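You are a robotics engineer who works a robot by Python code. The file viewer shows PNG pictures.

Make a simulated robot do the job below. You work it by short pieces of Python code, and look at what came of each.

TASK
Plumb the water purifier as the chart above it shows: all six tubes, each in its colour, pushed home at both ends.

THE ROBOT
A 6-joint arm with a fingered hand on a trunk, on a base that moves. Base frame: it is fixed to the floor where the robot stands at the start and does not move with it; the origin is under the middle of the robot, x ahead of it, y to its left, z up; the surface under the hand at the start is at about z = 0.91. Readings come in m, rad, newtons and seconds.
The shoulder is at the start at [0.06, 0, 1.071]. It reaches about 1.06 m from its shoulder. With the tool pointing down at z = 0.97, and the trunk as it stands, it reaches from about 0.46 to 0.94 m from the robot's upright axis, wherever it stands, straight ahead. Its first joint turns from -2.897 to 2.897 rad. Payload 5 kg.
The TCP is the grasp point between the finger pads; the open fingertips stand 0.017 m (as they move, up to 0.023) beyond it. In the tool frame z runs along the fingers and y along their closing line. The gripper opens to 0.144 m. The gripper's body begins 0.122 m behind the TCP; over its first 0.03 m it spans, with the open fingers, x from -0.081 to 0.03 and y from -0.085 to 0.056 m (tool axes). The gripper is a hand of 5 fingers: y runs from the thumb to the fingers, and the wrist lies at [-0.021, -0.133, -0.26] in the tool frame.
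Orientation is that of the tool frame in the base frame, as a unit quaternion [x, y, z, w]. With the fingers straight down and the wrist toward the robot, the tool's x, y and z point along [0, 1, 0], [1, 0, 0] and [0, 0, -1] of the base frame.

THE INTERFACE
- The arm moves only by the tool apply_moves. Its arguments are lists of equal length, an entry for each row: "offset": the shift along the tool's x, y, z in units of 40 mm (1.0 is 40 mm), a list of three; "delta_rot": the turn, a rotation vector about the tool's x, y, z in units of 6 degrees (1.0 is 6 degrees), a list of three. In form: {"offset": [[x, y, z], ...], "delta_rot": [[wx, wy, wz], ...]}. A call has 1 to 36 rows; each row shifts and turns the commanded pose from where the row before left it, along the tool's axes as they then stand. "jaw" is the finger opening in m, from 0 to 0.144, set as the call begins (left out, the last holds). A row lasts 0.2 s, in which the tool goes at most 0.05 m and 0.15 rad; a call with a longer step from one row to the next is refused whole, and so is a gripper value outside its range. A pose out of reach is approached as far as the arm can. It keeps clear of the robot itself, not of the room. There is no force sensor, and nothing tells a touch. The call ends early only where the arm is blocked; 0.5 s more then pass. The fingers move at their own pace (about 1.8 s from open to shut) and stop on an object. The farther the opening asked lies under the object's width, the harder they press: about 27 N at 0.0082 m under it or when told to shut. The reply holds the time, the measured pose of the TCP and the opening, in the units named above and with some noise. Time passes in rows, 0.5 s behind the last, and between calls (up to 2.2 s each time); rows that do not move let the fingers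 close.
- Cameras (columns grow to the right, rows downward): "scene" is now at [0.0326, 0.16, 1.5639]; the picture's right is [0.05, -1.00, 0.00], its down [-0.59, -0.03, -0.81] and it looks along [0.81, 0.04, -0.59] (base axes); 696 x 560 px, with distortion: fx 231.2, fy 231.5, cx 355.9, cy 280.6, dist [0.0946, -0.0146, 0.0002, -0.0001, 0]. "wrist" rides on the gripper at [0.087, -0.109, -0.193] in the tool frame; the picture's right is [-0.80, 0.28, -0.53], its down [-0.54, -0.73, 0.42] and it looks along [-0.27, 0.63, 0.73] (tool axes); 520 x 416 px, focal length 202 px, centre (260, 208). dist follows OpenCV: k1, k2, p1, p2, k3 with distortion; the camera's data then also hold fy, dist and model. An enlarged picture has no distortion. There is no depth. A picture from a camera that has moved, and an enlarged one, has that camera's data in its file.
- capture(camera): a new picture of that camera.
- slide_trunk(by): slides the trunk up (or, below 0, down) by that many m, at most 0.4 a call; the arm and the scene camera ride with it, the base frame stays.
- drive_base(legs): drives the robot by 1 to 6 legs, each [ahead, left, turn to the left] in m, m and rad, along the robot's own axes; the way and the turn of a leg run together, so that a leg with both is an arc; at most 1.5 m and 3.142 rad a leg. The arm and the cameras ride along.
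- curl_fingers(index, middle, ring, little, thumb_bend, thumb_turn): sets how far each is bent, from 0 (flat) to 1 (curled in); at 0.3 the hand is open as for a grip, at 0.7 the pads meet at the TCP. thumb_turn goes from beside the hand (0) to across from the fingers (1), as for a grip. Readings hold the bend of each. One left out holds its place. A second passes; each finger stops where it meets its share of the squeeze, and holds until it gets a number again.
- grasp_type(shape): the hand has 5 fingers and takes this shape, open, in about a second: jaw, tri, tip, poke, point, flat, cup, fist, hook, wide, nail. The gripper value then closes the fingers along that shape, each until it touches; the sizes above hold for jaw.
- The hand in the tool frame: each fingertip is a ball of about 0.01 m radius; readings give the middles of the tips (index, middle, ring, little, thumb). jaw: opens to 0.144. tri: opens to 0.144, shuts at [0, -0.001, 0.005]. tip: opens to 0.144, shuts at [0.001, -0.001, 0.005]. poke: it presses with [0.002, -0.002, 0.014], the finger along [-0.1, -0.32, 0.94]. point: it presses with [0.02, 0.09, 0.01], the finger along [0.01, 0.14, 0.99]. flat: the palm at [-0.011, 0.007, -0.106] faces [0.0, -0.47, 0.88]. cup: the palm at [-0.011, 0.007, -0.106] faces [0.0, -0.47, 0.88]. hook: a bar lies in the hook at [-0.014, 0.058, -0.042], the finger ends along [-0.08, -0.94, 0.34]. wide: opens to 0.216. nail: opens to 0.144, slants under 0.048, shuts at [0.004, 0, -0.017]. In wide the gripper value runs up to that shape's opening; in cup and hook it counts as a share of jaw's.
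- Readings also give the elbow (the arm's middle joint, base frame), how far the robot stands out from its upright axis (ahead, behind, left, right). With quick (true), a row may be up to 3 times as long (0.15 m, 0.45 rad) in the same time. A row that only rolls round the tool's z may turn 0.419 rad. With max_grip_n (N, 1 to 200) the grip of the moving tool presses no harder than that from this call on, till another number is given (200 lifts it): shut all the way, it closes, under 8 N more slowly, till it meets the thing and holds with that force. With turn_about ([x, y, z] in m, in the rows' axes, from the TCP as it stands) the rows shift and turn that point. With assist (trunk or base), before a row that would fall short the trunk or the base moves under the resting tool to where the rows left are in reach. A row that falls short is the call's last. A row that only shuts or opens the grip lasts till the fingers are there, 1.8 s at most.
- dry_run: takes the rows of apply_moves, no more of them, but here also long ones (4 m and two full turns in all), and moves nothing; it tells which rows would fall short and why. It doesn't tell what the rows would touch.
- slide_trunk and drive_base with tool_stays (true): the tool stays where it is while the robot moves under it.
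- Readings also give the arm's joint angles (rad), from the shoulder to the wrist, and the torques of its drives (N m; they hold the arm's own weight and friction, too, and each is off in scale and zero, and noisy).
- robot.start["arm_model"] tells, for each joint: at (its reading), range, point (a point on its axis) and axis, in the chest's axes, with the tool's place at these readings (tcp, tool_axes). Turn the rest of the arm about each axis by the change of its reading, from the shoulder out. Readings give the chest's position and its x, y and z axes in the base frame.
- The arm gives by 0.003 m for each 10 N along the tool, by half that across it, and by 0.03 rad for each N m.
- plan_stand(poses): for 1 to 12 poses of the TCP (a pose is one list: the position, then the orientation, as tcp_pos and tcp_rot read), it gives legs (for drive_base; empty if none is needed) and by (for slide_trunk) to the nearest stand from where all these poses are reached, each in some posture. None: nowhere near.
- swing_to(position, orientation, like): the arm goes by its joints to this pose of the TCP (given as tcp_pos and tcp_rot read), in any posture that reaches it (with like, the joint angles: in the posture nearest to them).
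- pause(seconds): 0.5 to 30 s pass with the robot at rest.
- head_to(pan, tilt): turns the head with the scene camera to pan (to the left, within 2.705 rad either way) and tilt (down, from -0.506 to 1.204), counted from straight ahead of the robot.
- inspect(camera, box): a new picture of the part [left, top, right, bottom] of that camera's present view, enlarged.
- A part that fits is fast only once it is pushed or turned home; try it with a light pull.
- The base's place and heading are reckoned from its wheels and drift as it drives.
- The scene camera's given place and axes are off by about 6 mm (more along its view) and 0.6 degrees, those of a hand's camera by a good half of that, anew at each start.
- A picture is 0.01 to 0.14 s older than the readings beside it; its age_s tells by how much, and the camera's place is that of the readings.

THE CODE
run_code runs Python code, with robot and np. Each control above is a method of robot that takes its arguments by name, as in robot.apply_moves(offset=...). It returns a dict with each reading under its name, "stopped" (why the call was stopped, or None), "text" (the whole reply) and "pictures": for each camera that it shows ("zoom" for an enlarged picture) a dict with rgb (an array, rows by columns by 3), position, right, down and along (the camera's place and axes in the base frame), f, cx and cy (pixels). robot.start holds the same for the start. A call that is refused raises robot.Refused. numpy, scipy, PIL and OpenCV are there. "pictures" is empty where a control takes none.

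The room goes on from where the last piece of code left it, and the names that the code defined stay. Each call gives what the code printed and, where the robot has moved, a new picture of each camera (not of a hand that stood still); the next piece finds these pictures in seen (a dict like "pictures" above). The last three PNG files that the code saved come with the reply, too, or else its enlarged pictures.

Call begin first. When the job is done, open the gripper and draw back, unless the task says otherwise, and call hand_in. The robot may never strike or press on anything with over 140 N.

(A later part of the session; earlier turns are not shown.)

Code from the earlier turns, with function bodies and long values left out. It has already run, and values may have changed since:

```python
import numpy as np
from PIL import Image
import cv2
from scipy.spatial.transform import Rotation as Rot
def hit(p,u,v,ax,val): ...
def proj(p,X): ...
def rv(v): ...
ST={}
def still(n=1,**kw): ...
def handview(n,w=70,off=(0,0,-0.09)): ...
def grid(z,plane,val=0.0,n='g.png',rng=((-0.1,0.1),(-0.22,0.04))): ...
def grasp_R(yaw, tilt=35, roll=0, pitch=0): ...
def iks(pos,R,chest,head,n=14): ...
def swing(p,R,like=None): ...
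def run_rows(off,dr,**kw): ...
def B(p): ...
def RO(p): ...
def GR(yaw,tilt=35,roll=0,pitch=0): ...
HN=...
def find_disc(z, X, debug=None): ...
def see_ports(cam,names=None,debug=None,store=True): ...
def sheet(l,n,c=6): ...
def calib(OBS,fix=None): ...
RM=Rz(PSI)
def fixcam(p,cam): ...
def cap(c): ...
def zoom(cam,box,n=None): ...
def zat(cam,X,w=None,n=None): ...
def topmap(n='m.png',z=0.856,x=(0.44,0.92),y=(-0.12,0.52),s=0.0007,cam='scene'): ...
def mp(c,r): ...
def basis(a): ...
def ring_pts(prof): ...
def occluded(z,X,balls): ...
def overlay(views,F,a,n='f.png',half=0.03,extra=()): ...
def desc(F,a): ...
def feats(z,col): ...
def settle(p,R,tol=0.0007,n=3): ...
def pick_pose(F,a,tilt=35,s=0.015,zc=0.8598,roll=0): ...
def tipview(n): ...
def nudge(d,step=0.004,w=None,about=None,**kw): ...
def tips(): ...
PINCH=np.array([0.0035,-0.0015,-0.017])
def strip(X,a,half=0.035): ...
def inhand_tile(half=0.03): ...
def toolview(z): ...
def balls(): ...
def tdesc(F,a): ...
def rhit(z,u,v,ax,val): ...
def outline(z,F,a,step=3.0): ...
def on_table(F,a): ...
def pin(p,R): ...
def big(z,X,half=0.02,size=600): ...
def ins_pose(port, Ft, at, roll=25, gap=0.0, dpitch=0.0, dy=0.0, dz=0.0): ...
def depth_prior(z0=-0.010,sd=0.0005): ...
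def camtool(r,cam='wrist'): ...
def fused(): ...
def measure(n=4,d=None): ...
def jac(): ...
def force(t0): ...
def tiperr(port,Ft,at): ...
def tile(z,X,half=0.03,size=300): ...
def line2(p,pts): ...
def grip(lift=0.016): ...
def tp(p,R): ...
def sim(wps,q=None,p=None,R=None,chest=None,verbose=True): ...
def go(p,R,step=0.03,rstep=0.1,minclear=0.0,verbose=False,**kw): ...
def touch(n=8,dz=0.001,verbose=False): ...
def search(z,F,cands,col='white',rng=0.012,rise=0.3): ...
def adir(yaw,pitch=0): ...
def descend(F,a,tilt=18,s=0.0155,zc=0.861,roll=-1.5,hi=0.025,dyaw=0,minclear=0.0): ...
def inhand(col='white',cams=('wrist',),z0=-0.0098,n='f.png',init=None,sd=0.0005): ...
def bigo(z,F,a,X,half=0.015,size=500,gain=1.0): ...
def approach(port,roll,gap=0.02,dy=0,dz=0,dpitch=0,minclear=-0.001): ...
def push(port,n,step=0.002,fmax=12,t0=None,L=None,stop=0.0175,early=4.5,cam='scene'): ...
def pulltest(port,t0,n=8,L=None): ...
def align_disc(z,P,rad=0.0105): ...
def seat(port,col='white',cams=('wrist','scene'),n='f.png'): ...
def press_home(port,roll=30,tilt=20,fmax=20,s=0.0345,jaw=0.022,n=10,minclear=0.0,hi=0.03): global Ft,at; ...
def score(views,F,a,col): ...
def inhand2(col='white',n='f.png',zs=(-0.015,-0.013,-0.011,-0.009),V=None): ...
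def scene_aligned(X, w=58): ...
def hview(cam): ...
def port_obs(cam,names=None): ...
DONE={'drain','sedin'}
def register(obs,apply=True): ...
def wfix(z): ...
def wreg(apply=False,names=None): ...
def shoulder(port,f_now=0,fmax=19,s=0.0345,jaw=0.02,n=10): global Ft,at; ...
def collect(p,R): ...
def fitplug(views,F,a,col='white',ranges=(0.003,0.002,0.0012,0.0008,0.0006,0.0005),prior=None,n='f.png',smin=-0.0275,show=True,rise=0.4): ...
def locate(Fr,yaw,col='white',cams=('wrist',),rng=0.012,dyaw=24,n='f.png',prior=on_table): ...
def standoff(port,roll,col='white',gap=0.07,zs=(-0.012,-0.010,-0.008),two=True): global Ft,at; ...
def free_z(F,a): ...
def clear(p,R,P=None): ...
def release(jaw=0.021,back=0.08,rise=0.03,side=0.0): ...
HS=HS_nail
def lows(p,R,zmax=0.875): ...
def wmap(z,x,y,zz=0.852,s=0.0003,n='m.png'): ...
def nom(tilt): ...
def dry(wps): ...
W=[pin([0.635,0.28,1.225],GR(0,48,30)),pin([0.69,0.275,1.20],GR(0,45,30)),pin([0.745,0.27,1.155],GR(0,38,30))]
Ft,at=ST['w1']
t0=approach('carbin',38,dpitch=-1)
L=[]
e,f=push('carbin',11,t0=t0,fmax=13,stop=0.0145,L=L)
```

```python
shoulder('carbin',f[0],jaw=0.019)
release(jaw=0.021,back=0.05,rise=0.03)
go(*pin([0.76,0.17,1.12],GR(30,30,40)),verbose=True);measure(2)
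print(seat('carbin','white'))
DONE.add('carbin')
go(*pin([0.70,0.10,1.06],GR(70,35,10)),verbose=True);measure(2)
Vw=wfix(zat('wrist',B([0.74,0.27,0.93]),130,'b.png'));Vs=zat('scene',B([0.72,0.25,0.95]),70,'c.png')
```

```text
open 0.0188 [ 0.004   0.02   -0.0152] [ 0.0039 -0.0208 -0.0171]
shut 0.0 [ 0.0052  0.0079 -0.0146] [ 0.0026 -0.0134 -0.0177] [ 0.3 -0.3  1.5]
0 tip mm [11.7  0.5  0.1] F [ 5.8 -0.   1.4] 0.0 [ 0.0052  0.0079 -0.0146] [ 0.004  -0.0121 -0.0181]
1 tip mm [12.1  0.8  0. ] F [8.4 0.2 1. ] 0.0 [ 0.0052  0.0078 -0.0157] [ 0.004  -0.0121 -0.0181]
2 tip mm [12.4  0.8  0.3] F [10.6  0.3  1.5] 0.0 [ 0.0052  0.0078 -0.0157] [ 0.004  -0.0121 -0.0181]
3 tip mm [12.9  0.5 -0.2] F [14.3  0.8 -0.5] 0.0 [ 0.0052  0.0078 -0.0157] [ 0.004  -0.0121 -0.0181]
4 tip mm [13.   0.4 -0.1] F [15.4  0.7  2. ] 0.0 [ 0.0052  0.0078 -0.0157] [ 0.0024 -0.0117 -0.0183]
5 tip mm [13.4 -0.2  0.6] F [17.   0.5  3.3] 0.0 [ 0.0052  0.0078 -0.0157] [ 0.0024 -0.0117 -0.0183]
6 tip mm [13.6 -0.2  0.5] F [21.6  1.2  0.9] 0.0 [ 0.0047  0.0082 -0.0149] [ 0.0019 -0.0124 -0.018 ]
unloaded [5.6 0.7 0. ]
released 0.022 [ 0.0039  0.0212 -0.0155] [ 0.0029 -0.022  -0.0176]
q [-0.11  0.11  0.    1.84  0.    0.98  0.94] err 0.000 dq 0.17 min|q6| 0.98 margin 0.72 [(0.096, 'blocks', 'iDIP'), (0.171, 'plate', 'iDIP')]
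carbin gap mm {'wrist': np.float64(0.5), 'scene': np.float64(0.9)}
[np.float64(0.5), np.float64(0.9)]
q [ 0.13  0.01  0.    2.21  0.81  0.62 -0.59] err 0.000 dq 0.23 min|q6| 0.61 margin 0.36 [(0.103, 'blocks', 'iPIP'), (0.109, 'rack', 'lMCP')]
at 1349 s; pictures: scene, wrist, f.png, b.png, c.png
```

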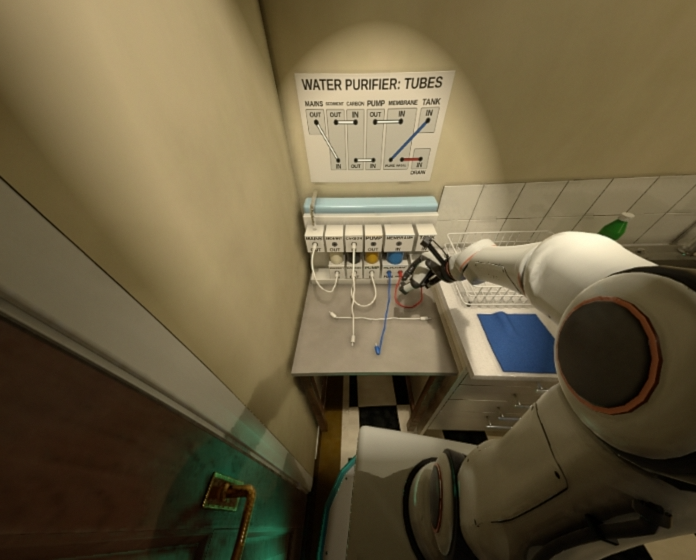

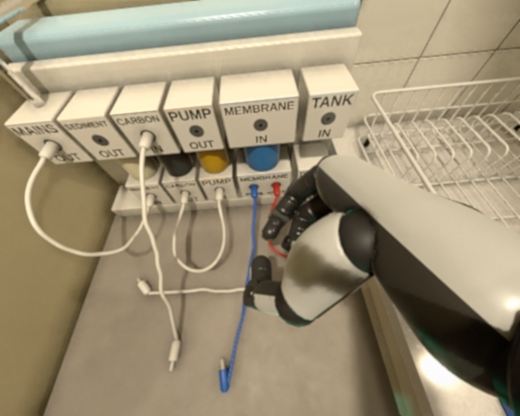

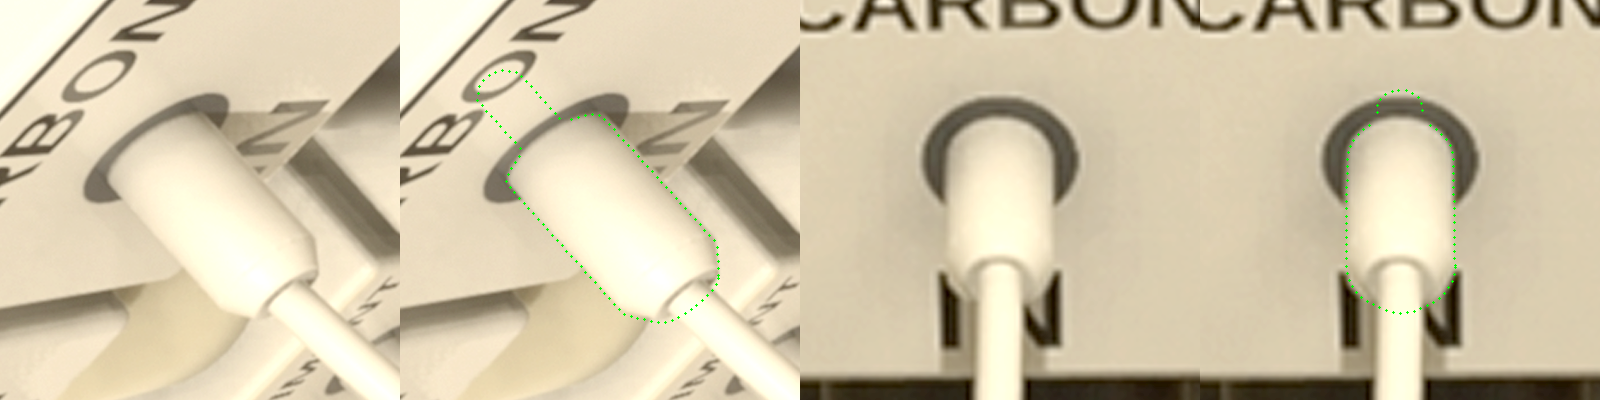

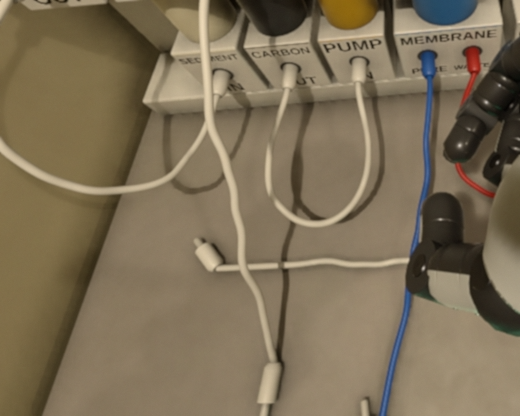

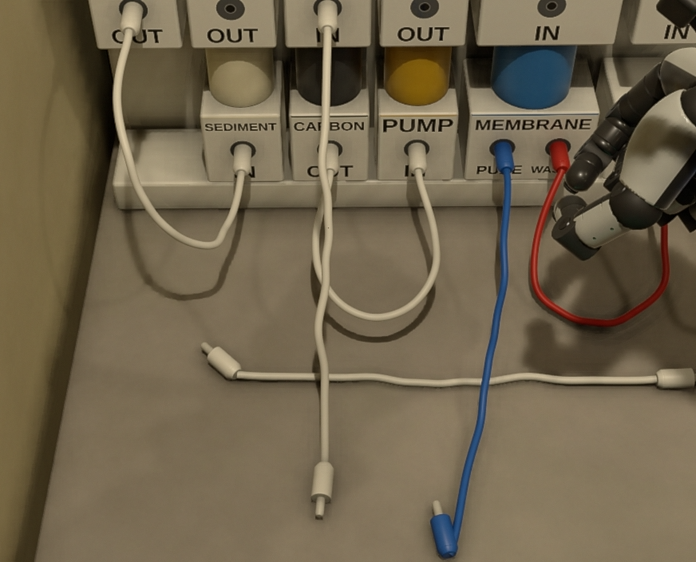

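```python
Vw=wfix(zat('wrist',B([0.70,0.27,0.93]),170))
def side(z,Y,x=(0.55,0.90),zr=(0.83,1.10),s=0.0005,n='m.png'):
    xs=np.arange(x[0],x[1],s);zs=np.arange(zr[1],zr[0],-s);X,Z=np.meshgrid(xs,zs);W=np.stack([X,X*0+Y,Z],-1).reshape(-1,3)@RM.T
    uv=proj(z,W).reshape(*X.shape,2).astype(np.float32);im=cv2.remap(z['rgb'],uv[...,0],uv[...,1],cv2.INTER_CUBIC)
    for a_ in np.arange(np.ceil(x[0]*20)/20,x[1],0.05):
        c_=int(round((a_-x[0])/s));cv2.putText(im,'%.2f'%a_,(c_-14,im.shape[0]-3),0,0.4,(255,255,0),1)
        for b in np.arange(np.ceil(zr[0]*20)/20,zr[1],0.05):
            r_=int(round((zr[1]-b)/s));cv2.circle(im,(c_,r_),1,(0,255,0),-1);cv2.putText(im,'%.2f'%b,(0,r_+4),0,0.4,(255,255,0),1)
    Image.fromarray(im).save(n)
for uv in ((322,478),(320,500),(319,517)): print(RO(hit(Vs,*uv,2,0.8565)))
side(Vw,0.27)
F,a=locate([0.592,0.272,0.86],180,'white',cams=('wrist','scene'),prior=free_z)
```

```text
[0.6117 0.2718 0.8565]
[0.5936 0.2733 0.8565]
[0.5801 0.274  0.8565]
F [0.5943 0.273  0.8576] yaw 174.4 pitch -0.1 score 2.28
at 1352 s; pictures: scene, wrist, m.png, f.png
```

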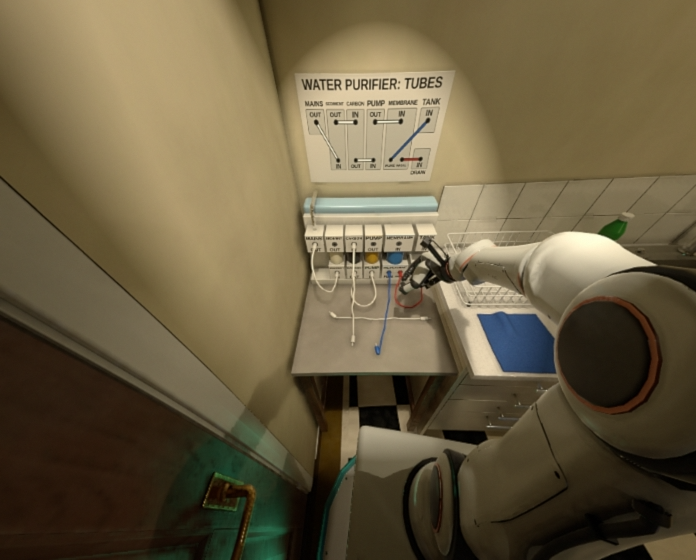

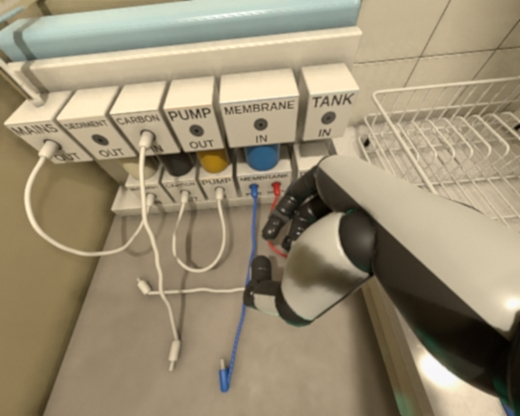

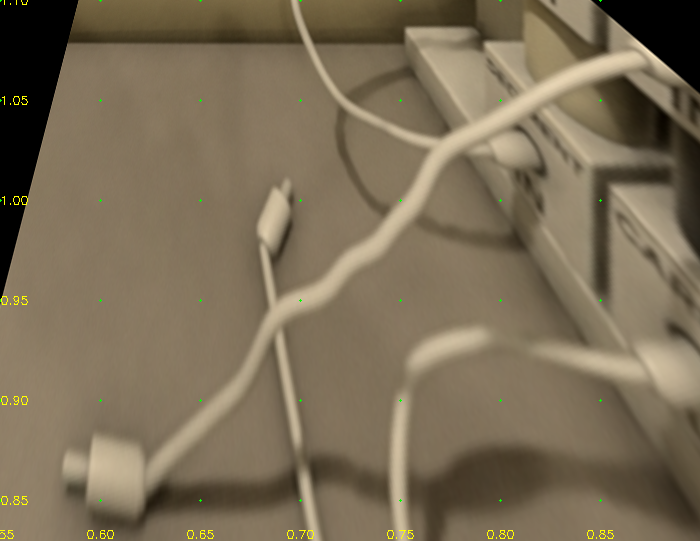

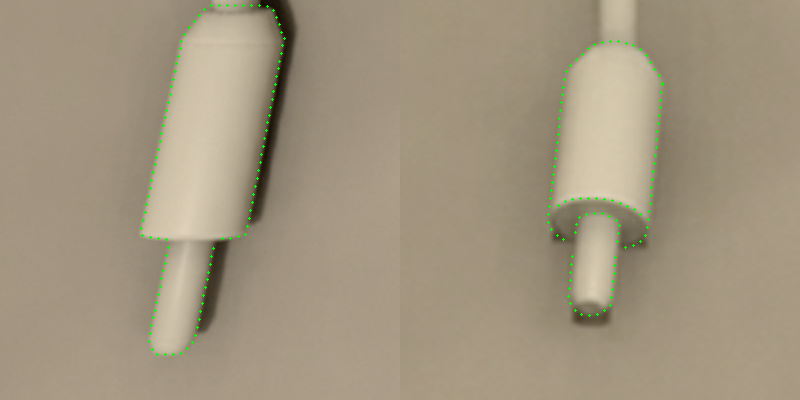

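```python
print([(n,h.round(3).tolist()) for n,h in zip(HN,HS)])
TP=np.array([[0.623,0.270,0.857],[0.665,0.270,0.90],[0.70,0.270,0.945],[0.75,0.269,0.995],[0.80,0.268,1.04],[0.865,0.266,1.075]])
TP=np.vstack([np.linspace(TP[i],TP[i+1],10,endpoint=False) for i in range(5)])
def tclear(p,R,TP):
    C=(HS[:,:3]@R.T+p)@RM;d=np.linalg.norm(C[:,None]-TP[None],axis=2).min(1)-HS[:,3]-0.003;o=np.argsort(d)[:4]
    return [(HN[i],round(float(d[i]),3)) for i in o]
for tilt in (0,5,10,15,20):
    for yaw in (160,174,188):
        w=pin([0.6097,0.2715,0.862],GR(yaw,tilt,-1.5));print(tilt,yaw,tclear(*w,TP))
```

```text
[('itip', [0.005, 0.013, -0.016, 0.01]), ('iDIP', [0.005, 0.038, -0.021, 0.011]), ('iPIP', [0.007, 0.05, -0.045, 0.012]), ('iMCP', [0.01, 0.048, -0.1, 0.015]), ('ttip', [0.003, -0.017, -0.018, 0.011]), ('tIP', [0.0, -0.043, -0.022, 0.014]), ('tMCP', [0.0, -0.052, -0.065, 0.016]), ('tbase', [0.005, -0.035, -0.11, 0.027]), ('mPIP', [-0.016, 0.04, -0.052, 0.012]), ('mDIP', [-0.014, 0.008, -0.05, 0.011]), ('rPIP', [-0.04, 0.04, -0.06, 0.012]), ('rDIP', [-0.038, 0.008, -0.06, 0.011]), ('lPIP', [-0.066, 0.035, -0.072, 0.012]), ('lDIP', [-0.06, 0.005, -0.07, 0.011]), ('lMCP', [-0.068, 0.04, -0.11, 0.014]), ('palm', [-0.02, 0.0, -0.135, 0.042]), ('palm2', [-0.02, -0.06, -0.17, 0.045]), ('cam', [0.091, -0.116, -0.201, 0.019]), ('cambar', [0.045, -0.112, -0.205, 0.009]), ('flange', [-0.021, -0.1, -0.215, 0.042]), ('wrist', [-0.021, -0.133, -0.26, 0.055])]
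0 160 [('ttip', 0.005), ('itip', 0.008), ('tIP', 0.026), ('iDIP', 0.031)]
0 174 [('itip', 0.006), ('ttip', 0.008), ('iDIP', 0.028), ('tIP', 0.029)]
0 188 [('itip', 0.003), ('ttip', 0.01), ('iDIP', 0.025), ('tIP', 0.032)]
5 160 [('lMCP', -0.005), ('rDIP', -0.004), ('lPIP', 0.002), ('lDIP', 0.003)]
5 174 [('lDIP', -0.009), ('rDIP', -0.005), ('ttip', 0.007), ('mDIP', 0.008)]
5 188 [('lDIP', 0.003), ('ttip', 0.004), ('rDIP', 0.005), ('itip', 0.01)]
10 160 [('lMCP', -0.007), ('rDIP', -0.006), ('mDIP', 0.003), ('lDIP', 0.006)]
10 174 [('rDIP', -0.008), ('lDIP', -0.003), ('mDIP', 0.005), ('ttip', 0.007)]
10 188 [('rDIP', 0.003), ('ttip', 0.004), ('lDIP', 0.005), ('mDIP', 0.009)]
15 160 [('rDIP', -0.006), ('mDIP', -0.001), ('lMCP', -0.0), ('palm', 0.006)]
15 174 [('rDIP', -0.008), ('palm', 0.0), ('mDIP', 0.002), ('lDIP', 0.004)]
15 188 [('palm', 0.001), ('rDIP', 0.004), ('ttip', 0.004), ('mDIP', 0.006)]
20 160 [('mDIP', -0.004), ('rDIP', -0.003), ('palm', -0.002), ('itip', 0.006)]
20 174 [('palm', -0.01), ('rDIP', -0.005), ('mDIP', -0.001), ('ttip', 0.007)]
20 188 [('palm', -0.009), ('ttip', 0.004), ('mDIP', 0.004), ('rDIP', 0.005)]
at 1352 s; pictures: none, as the robot has not moved
```

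```python
def pathclear(W,TP):
    p,R=ST['p'],ST['R']
    for p1,R1 in W:
        w=Rot.from_matrix(R.T@R1).as_rotvec();m=min((tclear(p+(p1-p)*t,R@rv(w*t),TP)[0][::-1] for t in np.linspace(0,1,12)));print('  tube',m);p,R=p1,R1
R=GR(184,15,-1.5)
W=[pin([0.63,0.18,1.03],GR(120,25,0)),pin([0.59,0.27,0.98],GR(170,15,0)),pin([0.595,0.275,0.905],R)]
W2=[pin([0.6097,0.274,0.862],R),pin([0.61,0.28,0.95],GR(175,20,0)),pin([0.62,0.31,1.02],GR(130,22,0)),pin([0.66,0.34,1.06],GR(85,25,10)),pin([0.72,0.34,1.08],GR(40,25,22)),pin([0.78,0.341,1.08],GR(0,18,25))]
sim(W+W2);pathclear(W+W2[:1],TP);dry(W+W2[:1])
```

```text
q [ 0.07  0.1   0.    2.18  0.74  1.03 -1.54] err 0.000 dq 0.13 min|q6| 0.66 margin 0.35 [(0.118, 'rack', 'lMCP'), (0.136, 'blocks', 'iMCP')]
q [-0.22  0.31  0.    1.99  0.45  1.27 -2.07] err 0.000 dq 0.07 min|q6| 1.06 margin 0.41 [(0.12, 'table', 'itip'), (0.141, 'carbin', 'lMCP')]
q [-0.25  0.54  0.    1.87  0.41  1.31 -2.31] err 0.000 dq 0.09 min|q6| 1.28 margin 0.61 [(0.045, 'table', 'tIP'), (0.141, 'blocks', 'j6')]
q [-0.24  0.66  0.    1.81  0.44  1.27 -2.34] err 0.000 dq 0.06 min|q6| 1.27 margin 0.66 [(0.002, 'table', 'tIP'), (0.126, 'blocks', 'j6')]
q [-0.23  0.5   0.    1.82  0.38  1.38 -2.1 ] err 0.000 dq 0.08 min|q6| 1.30 margin 0.74 [(0.031, 'table', 'tIP'), (0.126, 'blocks', 'j6')]
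q [-0.26  0.12  0.    2.16  0.81  0.86 -1.44] err 0.000 dq 0.10 min|q6| 0.86 margin 0.41 [(0.099, 'table', 'tIP'), (0.124, 'carbin', 'lMCP')]
q [-0.48 -0.    0.    2.15  0.18  0.47  0.25] err 0.000 dq 0.26 min|q6| 0.47 margin 0.38 [(0.117, 'wall', 'cam'), (0.128, 'carbin', 'lMCP')]
q [-0.59  0.12  0.    1.91 -0.52  0.83  1.52] err 0.000 dq 0.20 min|q6| 0.47 margin 0.43 [(0.1, 'carbin', 'iPIP'), (0.1, 'wall', 'cam')]
q [-0.64  0.41  0.    1.5  -0.73  1.35  1.99] err 0.000 dq 0.10 min|q6| 0.89 margin 0.70 [(0.058, 'wall', 'j6'), (0.075, 'carbin', 'iPIP')]
  tube (0.099, 'iDIP')
  tube (0.049, 'lPIP')
  tube (0.012, 'lDIP')
  tube (0.0, 'palm')
24 every row is in reach
fingertips at the last pose, as now bent (base frame): [[0.559, 0.379, 0.862], [0.593, 0.358, 0.906], [0.618, 0.359, 0.911], [0.637, 0.362, 0.916], [0.569, 0.338, 0.862]]
at 1352 s; pictures: scene, wrist
```

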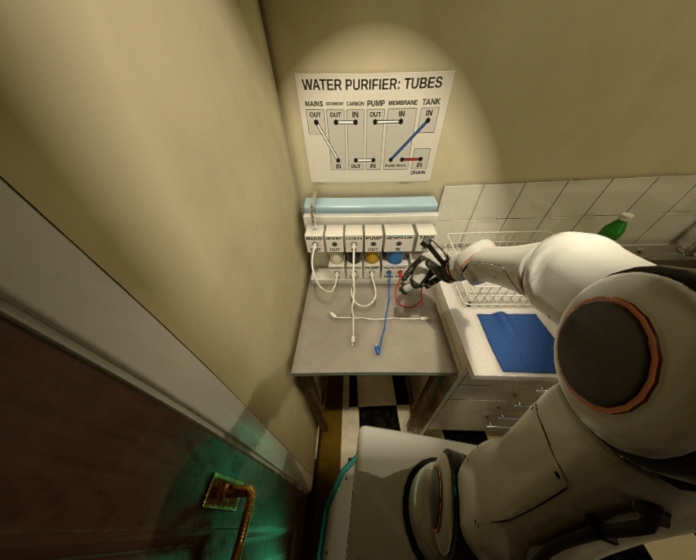

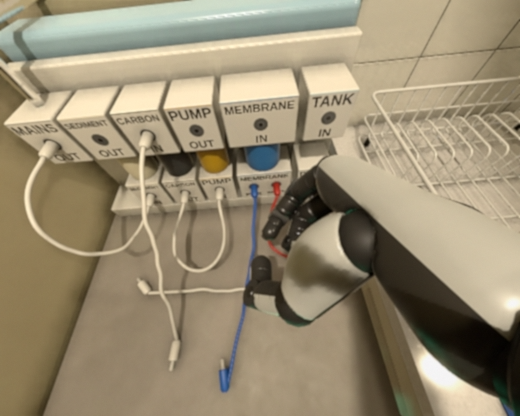

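```python
still(1,jaw=0.027)
for w in W: go(*w,step=0.02)
F,a=locate([0.594,0.273],174,'white')
```

```text
F [0.5932 0.2747 0.8565] yaw 175.5 pitch -0.6 score 1.21
at 1361 s; pictures: scene, wrist, f.png
```

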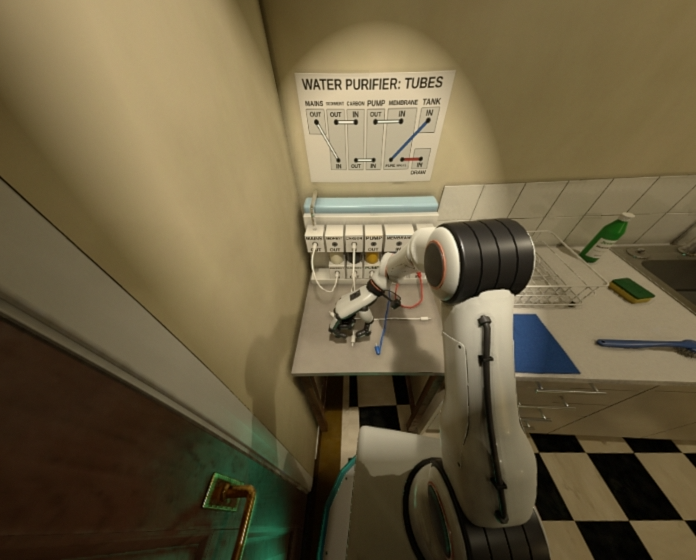

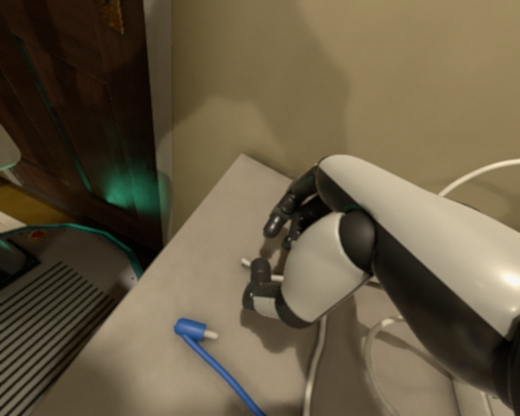

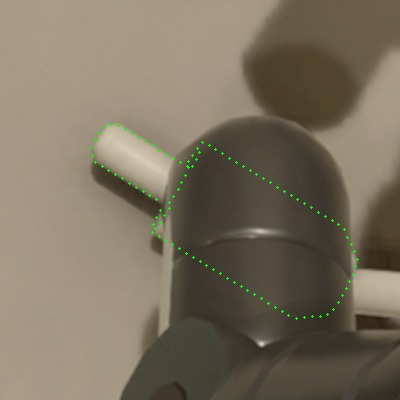

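```python
c=RO(F-0.0155*a)+[0,0.002,0];R=GR(184,15,-1.5)
go(*pin([c[0],c[1],0.878],R),step=0.008);measure(2,[0,0,0.0015])
V=[wfix(zat('wrist',F)),zat('scene',F)]
sheet(bigo(V[0],F,a,F-0.01*a,0.035)+bigo(V[1],F,a,F-0.01*a,0.035),'a.png',2)
```

```text
at 1364 s; pictures: scene, wrist, a.png
```

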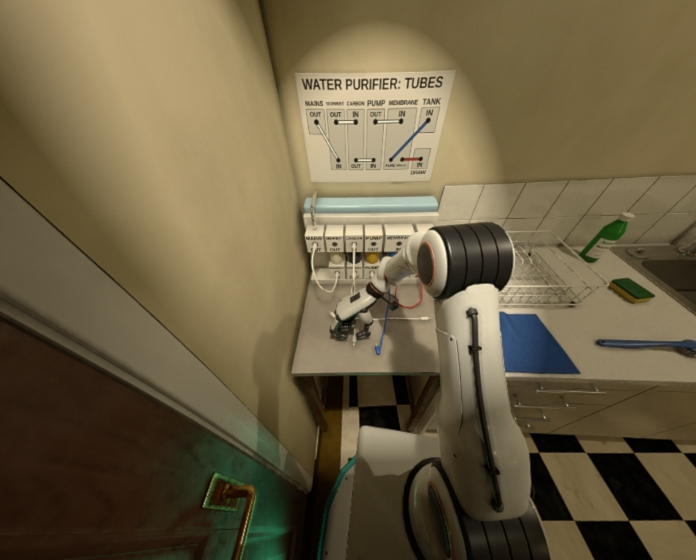

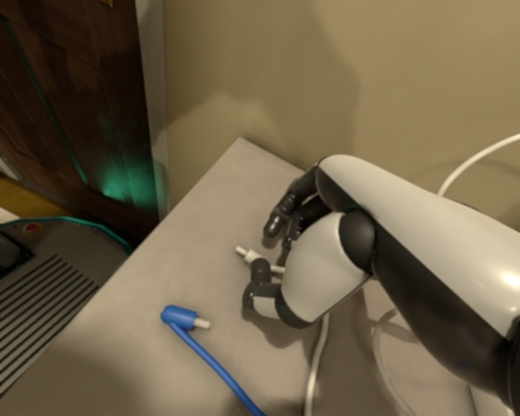

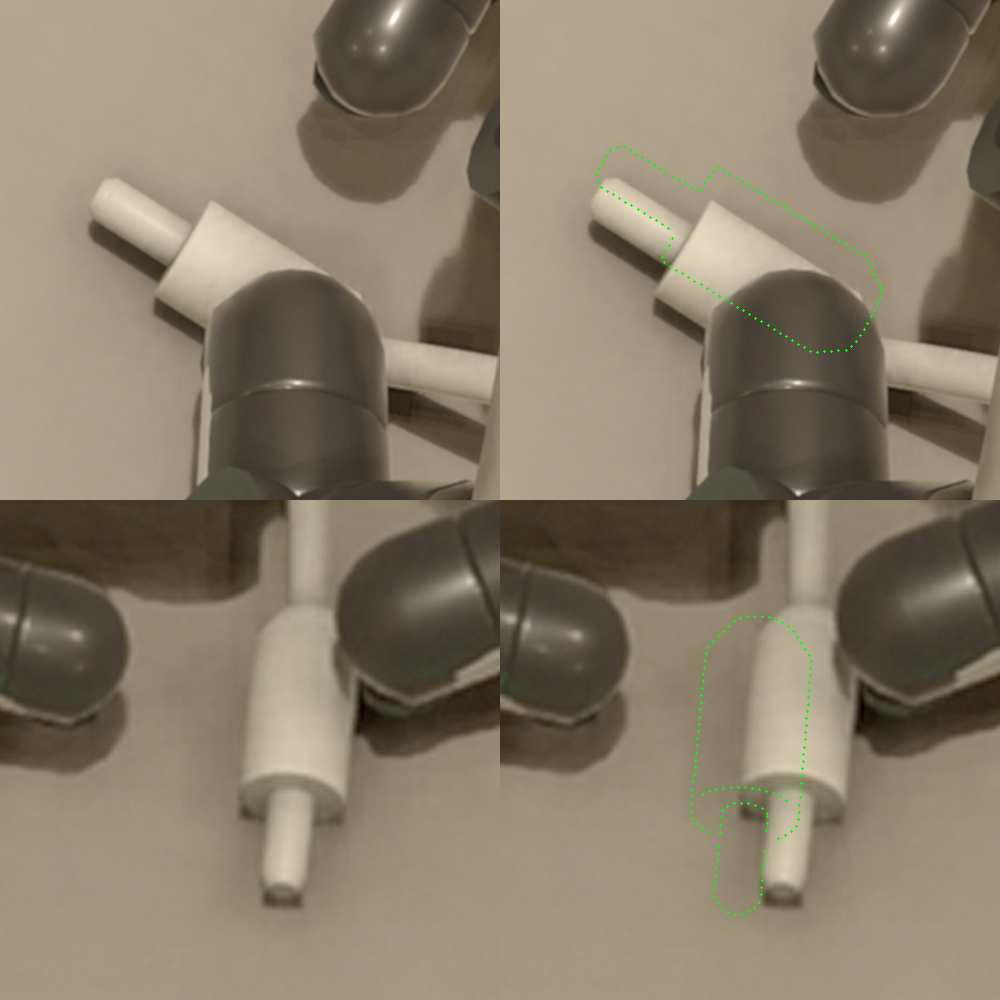

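```python
still(3,jaw=0.037);nudge(B([0,-0.001,0]))
nudge([0,0,-0.008]);measure(2,[0,0,0.001])
V=[wfix(zat('wrist',F)),zat('scene',F)]
sheet(bigo(V[0],F,a,F-0.01*a,0.035)+bigo(V[1],F,a,F-0.01*a,0.035),'a.png',2);print(RO(ST['p']+ST['R']@PINCH))
```

```text
[0.6098 0.2739 0.8692]
at 1373 s; pictures: scene, wrist, a.png
```

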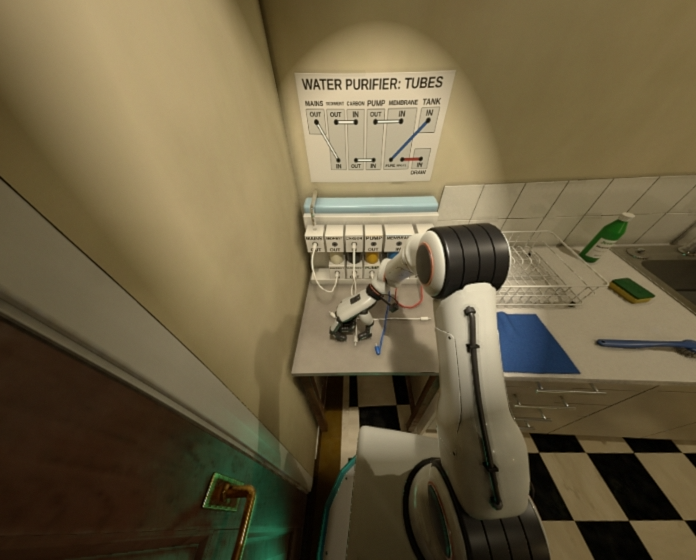

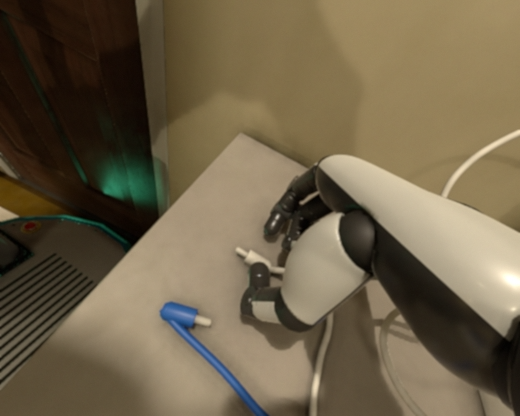

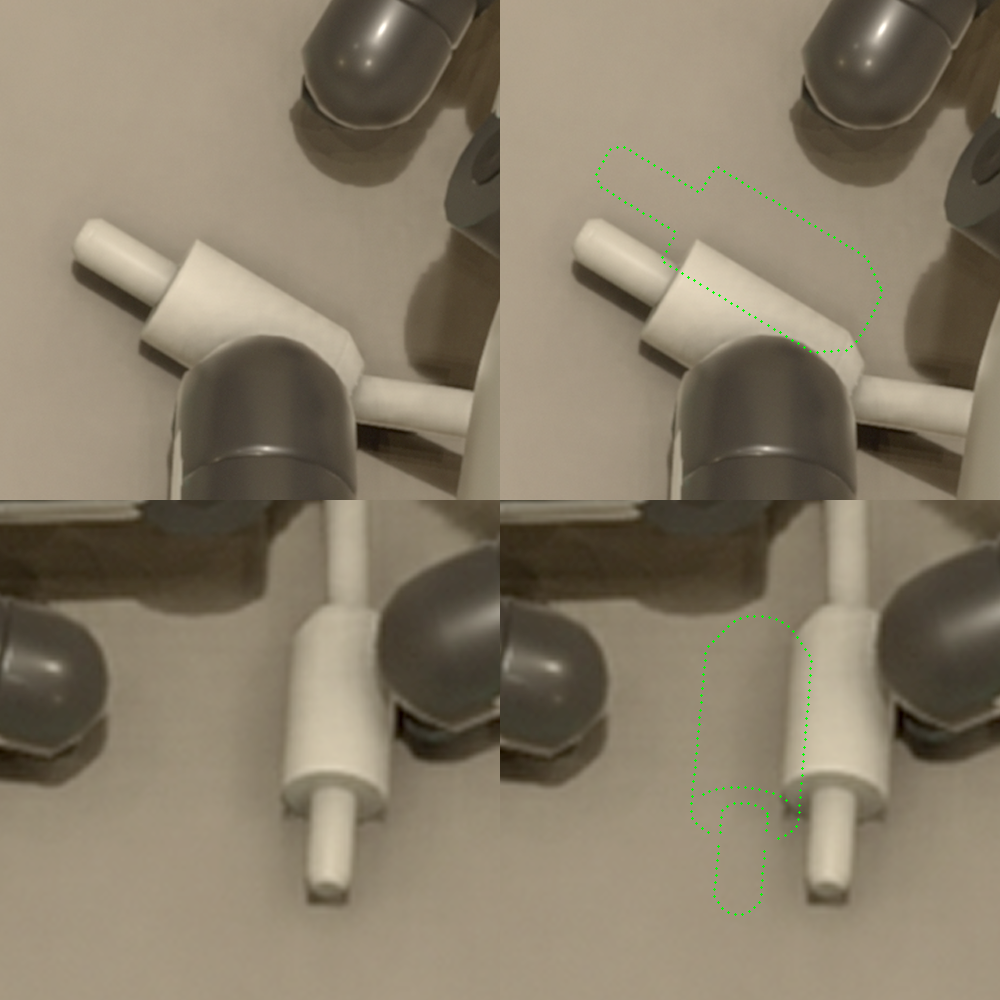

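```python
nudge(B([0.001,-0.004,-0.004]),step=0.002);touch(7)
still(3,jaw=0.024);touch(3)
ok=grip(0.02);print(ok)
if ok:
    r=still(3,jaw=0.0,max_grip_n=20);print(r['opening'],*tips())
    Ft,at=inhand2('white',zs=(-0.012,-0.010,-0.008))
```

```text
touch 2 [0.6103 0.2699 0.8628] [ 0.4  0.3 -0.5] 0.001
touch 1 [0.6111 0.2694 0.862 ] [ 0.   1.4 -4.4] 0.001
shut 0.0108 [ 0.0048  0.0134 -0.0161] [ 0.0032 -0.0189 -0.0188]
lifted 0.008 [ 0.006   0.0117 -0.0153] [ 0.003  -0.0169 -0.0184]
True
0.0061 [ 0.006   0.0117 -0.0153] [ 0.0028 -0.018  -0.017 ]
scene shift px []
[2.41 2.96] tool F [ 0.0156 -0.0047 -0.0102] a [ 0.9915 -0.0734 -0.1071] tilt -6.2 side -4.2 pivot [ 0.004  -0.0039 -0.009 ]
[2.42 2.94] tool F [ 0.0156 -0.0047 -0.0101] a [ 0.9915 -0.0747 -0.1068] tilt -6.1 side -4.3 pivot [ 0.004  -0.0038 -0.0089]
[2.41 2.94] tool F [ 0.0156 -0.0047 -0.0101] a [ 0.9909 -0.0766 -0.1107] tilt -6.4 side -4.4 pivot [ 0.004  -0.0038 -0.0089]
open 0.0061 [ 0.006   0.0117 -0.0153] [ 0.0028 -0.018  -0.017 ]
at 1386 s; pictures: scene, wrist, a.png, f.png
```

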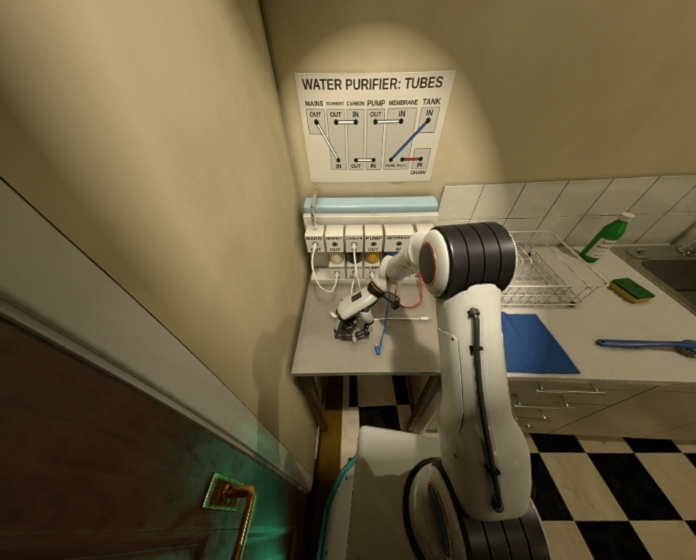

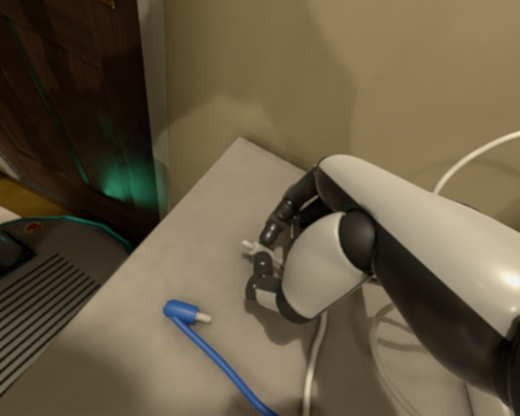

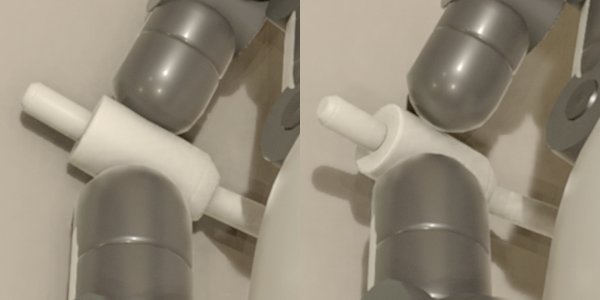

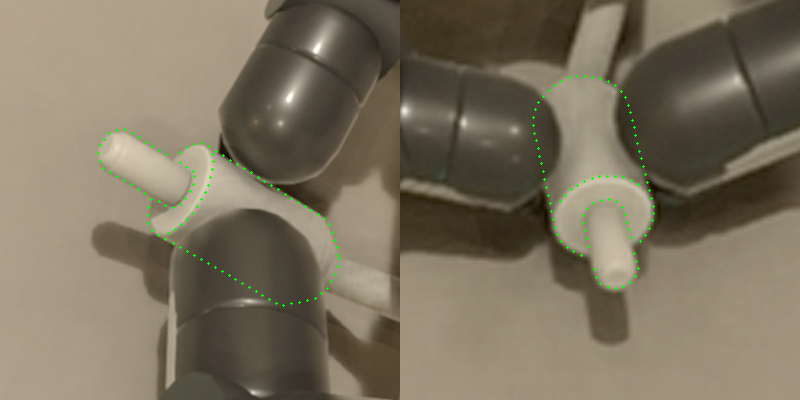

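```python
c=RO(ST['p']+ST['R']@PINCH);R=GR(184,21,-1.5)
go(*pin([c[0]+0.002,c[1],0.875],R),step=0.005,rstep=0.04);go(*pin([c[0]+0.002,c[1],0.866],R),step=0.003)
for i in range(2): touch(6)
print(RO(fused()[0]+ST['R']@PINCH),ST['r']['opening'],*tips())
Ft,at=inhand2('white',zs=(-0.012,-0.010,-0.008),n='g.png')
nudge([0,0,0.025],step=0.004);still(1)
Ft,at=inhand2('white',zs=(-0.012,-0.010,-0.008))
```

```text
touch 0 [0.6153 0.2696 0.8664] [ 1.5  0.7 -3.6] 0.0
touch 1 [0.615  0.2694 0.8661] [-2.  -1.9 -4.6] 0.0
[0.615  0.2694 0.8661] 0.0065 [ 0.007   0.0121 -0.0161] [ 0.0044 -0.0168 -0.018 ]
scene shift px []
[3.06 3.  ] tool F [ 0.0168 -0.0047 -0.0049] a [ 0.918  -0.0932  0.3855] tilt 22.8 side -5.3 pivot [ 0.004  -0.0034 -0.0102]
[3.02 2.97] tool F [ 0.0168 -0.0046 -0.0045] a [ 0.9277 -0.1115  0.3563] tilt 21.0 side -6.4 pivot [ 0.004  -0.003  -0.0094]
[3.03 2.95] tool F [ 0.0168 -0.0046 -0.0045] a [ 0.927  -0.1098  0.3585] tilt 21.1 side -6.3 pivot [ 0.004  -0.0031 -0.0095]
open 0.0065 [ 0.007   0.0121 -0.0161] [ 0.0044 -0.0168 -0.018 ]
scene shift px []
[2.71 3.25] tool F [ 0.0147 -0.0037 -0.0029] a [ 0.9257 -0.0437  0.3758] tilt 22.1 side -2.5 pivot [ 0.004  -0.0032 -0.0072]
[2.7  3.26] tool F [ 0.0146 -0.0037 -0.0028] a [ 0.9268 -0.0432  0.3731] tilt 21.9 side -2.5 pivot [ 0.004  -0.0032 -0.007 ]
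[2.69 3.27] tool F [ 0.0146 -0.0037 -0.0028] a [ 0.9243 -0.0384  0.3798] tilt 22.3 side -2.2 pivot [ 0.004  -0.0033 -0.0072]
open 0.004 [ 0.0052  0.0116 -0.0153] [ 0.0023 -0.0169 -0.0175]
at 1393 s; pictures: scene, wrist, g.png, f.png
```

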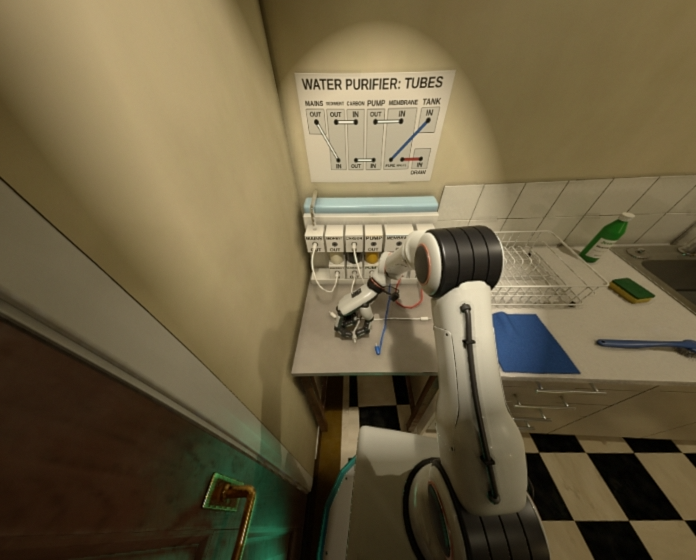

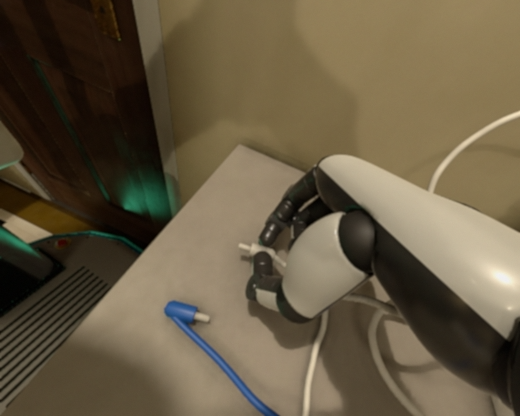

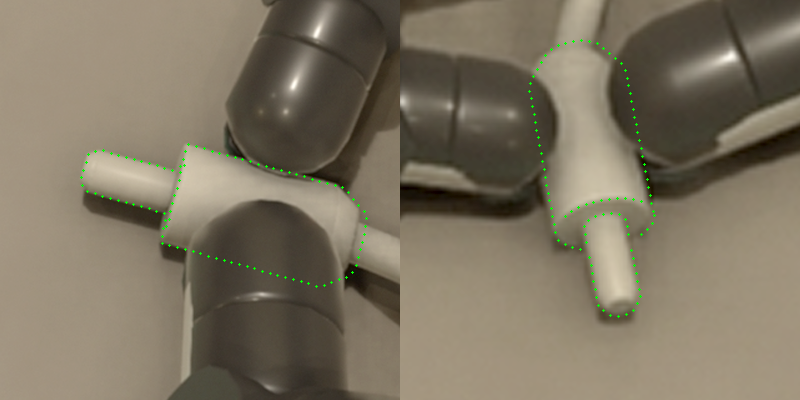

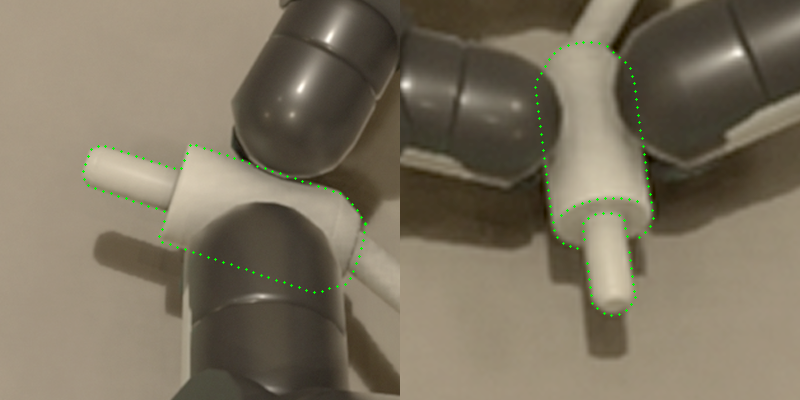

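```python
c=RO(ST['p']+ST['R']@PINCH);R=GR(183,19,-1.5)
go(*pin([c[0],c[1],0.8675],R),step=0.004,rstep=0.04)
r=still(3,jaw=0.02,max_grip_n=5);print(r['opening'],*tips())
nudge(B([0.001,-0.001,-0.002]));touch(7)
r=still(1,jaw=0.0,max_grip_n=5);r=still(3);print('shut',r['opening'],*tips())
nudge([0,0,0.002]);r=still(3,jaw=0.0,max_grip_n=20);print(r['opening'],*tips())
nudge([0,0,0.025],step=0.004);still(1)
Ft,at=inhand2('white',zs=(-0.012,-0.010,-0.008))
```

```text
0.0205 [ 0.0029  0.0211 -0.0162] [ 0.0033 -0.022  -0.0173]
touch 4 [0.6141 0.2672 0.8613] [-0.4  0.6 -2.2] 0.0017
shut 0.0084 [ 0.0037  0.0121 -0.0162] [ 0.0023 -0.0177 -0.0176]
0.0074 [ 0.0048  0.0117 -0.0162] [ 0.0014 -0.0163 -0.0181]
scene shift px []
[2.58 3.16] tool F [ 0.0175 -0.003  -0.0101] a [0.9453 0.0209 0.3256] tilt 19.0 side 1.2 pivot [ 0.004  -0.0033 -0.0148]
[2.46 1.83] tool F [ 0.0146  0.0017 -0.0024] a [0.8913 0.0786 0.4465] tilt 26.6 side 4.5 pivot [ 0.004   0.0008 -0.0077]
[2.44 1.83] tool F [ 0.0147  0.0017 -0.0025] a [0.8884 0.0814 0.4518] tilt 27.0 side 4.7 pivot [ 0.004   0.0007 -0.0079]
open 0.0072 [ 0.0048  0.0117 -0.0162] [ 0.0014 -0.0163 -0.0181]
at 1407 s; pictures: scene, wrist, f.png
```

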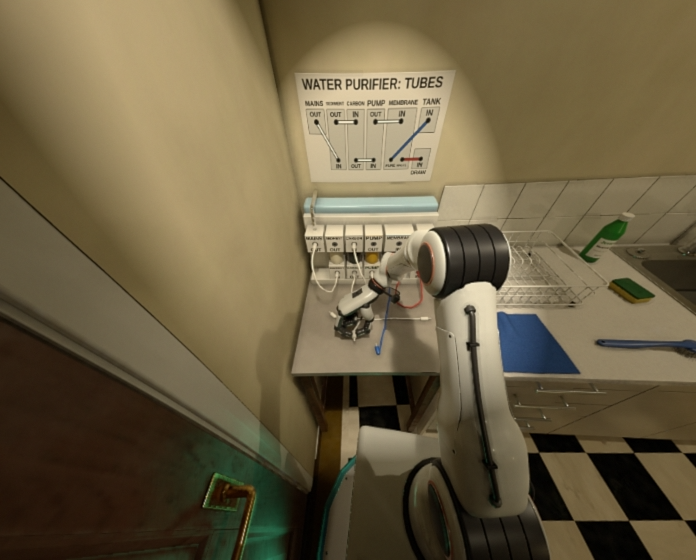

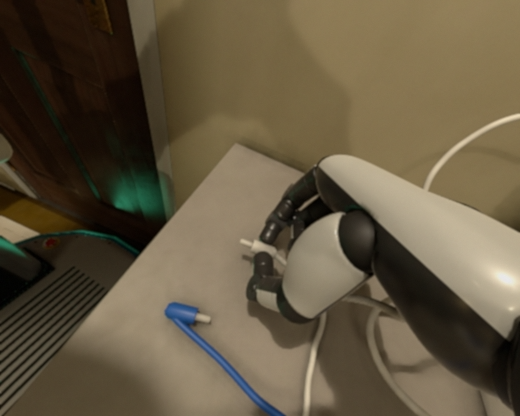

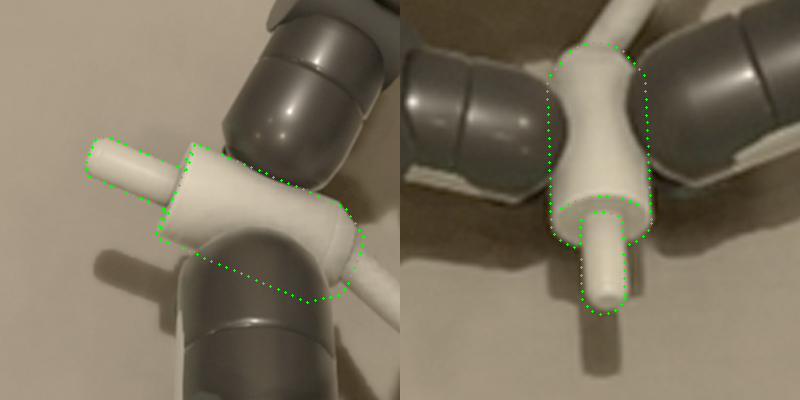

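```python
W2=[pin([0.61,0.28,0.95],GR(175,20,0)),pin([0.62,0.31,1.02],GR(130,22,0)),pin([0.66,0.34,1.06],GR(85,25,10)),pin([0.72,0.34,1.08],GR(40,25,22)),pin([0.775,0.341,1.08],GR(0,22,25))]
dry(W2[:3])
for w in W2: go(*w,step=0.012,rstep=0.06);print(ST['r']['opening'],*tips())
measure(2)
Ft,at=inhand('white',z0=-0.0105,sd=0.001)
z=zat('scene',B([0.78,0.30,1.02]),60,'b.png')
for roll in (15,22,30,38,45): print(roll,clear(*ins_pose('sedout',Ft,at,roll,gap=0.0))[:4])
```

```text
20 every row is in reach
fingertips at the last pose, as now bent (base frame): [[0.618, 0.43, 1.06], [0.614, 0.386, 1.115], [0.614, 0.36, 1.114], [0.613, 0.342, 1.114], [0.59, 0.425, 1.065]]
0.0058 [ 0.0048  0.0117 -0.0162] [ 0.0029 -0.0153 -0.0178]
0.0052 [ 0.0058  0.0112 -0.0164] [ 0.0029 -0.0153 -0.0178]
0.0051 [ 0.0047  0.0107 -0.0153] [ 0.0029 -0.0153 -0.0178]
0.0044 [ 0.0047  0.0107 -0.0153] [ 0.0014 -0.0164 -0.0177]
0.0044 [ 0.0047  0.0107 -0.0153] [ 0.002  -0.0163 -0.017 ]
tool F [ 0.0161 -0.0029 -0.0061] a [ 0.9524 -0.0159  0.3043] tilt 17.7 side -0.9 pivot [ 0.004  -0.0027 -0.0099] open 0.0052 [ 0.0047  0.0107 -0.0153] [ 0.0015 -0.016  -0.0176]
15 [(0.003, 'blocks', 'itip'), (0.005, 'carbin', 'iPIP'), (0.021, 'wall', 'wrist'), (0.022, 'mains', 'tIP')]
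22 [(-0.001, 'carbin', 'iPIP'), (0.003, 'blocks', 'itip'), (0.026, 'mains', 'tIP'), (0.051, 'pipe', 'tIP')]
30 [(-0.007, 'carbin', 'iPIP'), (0.003, 'blocks', 'itip'), (0.032, 'mains', 'tIP'), (0.053, 'pipe', 'tIP')]
38 [(-0.006, 'carbin', 'iPIP'), (0.003, 'blocks', 'itip'), (0.038, 'mains', 'tIP'), (0.055, 'pipe', 'tIP')]
45 [(-0.001, 'carbin', 'iPIP'), (0.003, 'blocks', 'itip'), (0.043, 'mains', 'tIP'), (0.058, 'pipe', 'tIP')]
at 1424 s; pictures: scene, wrist, f.png, b.png
```

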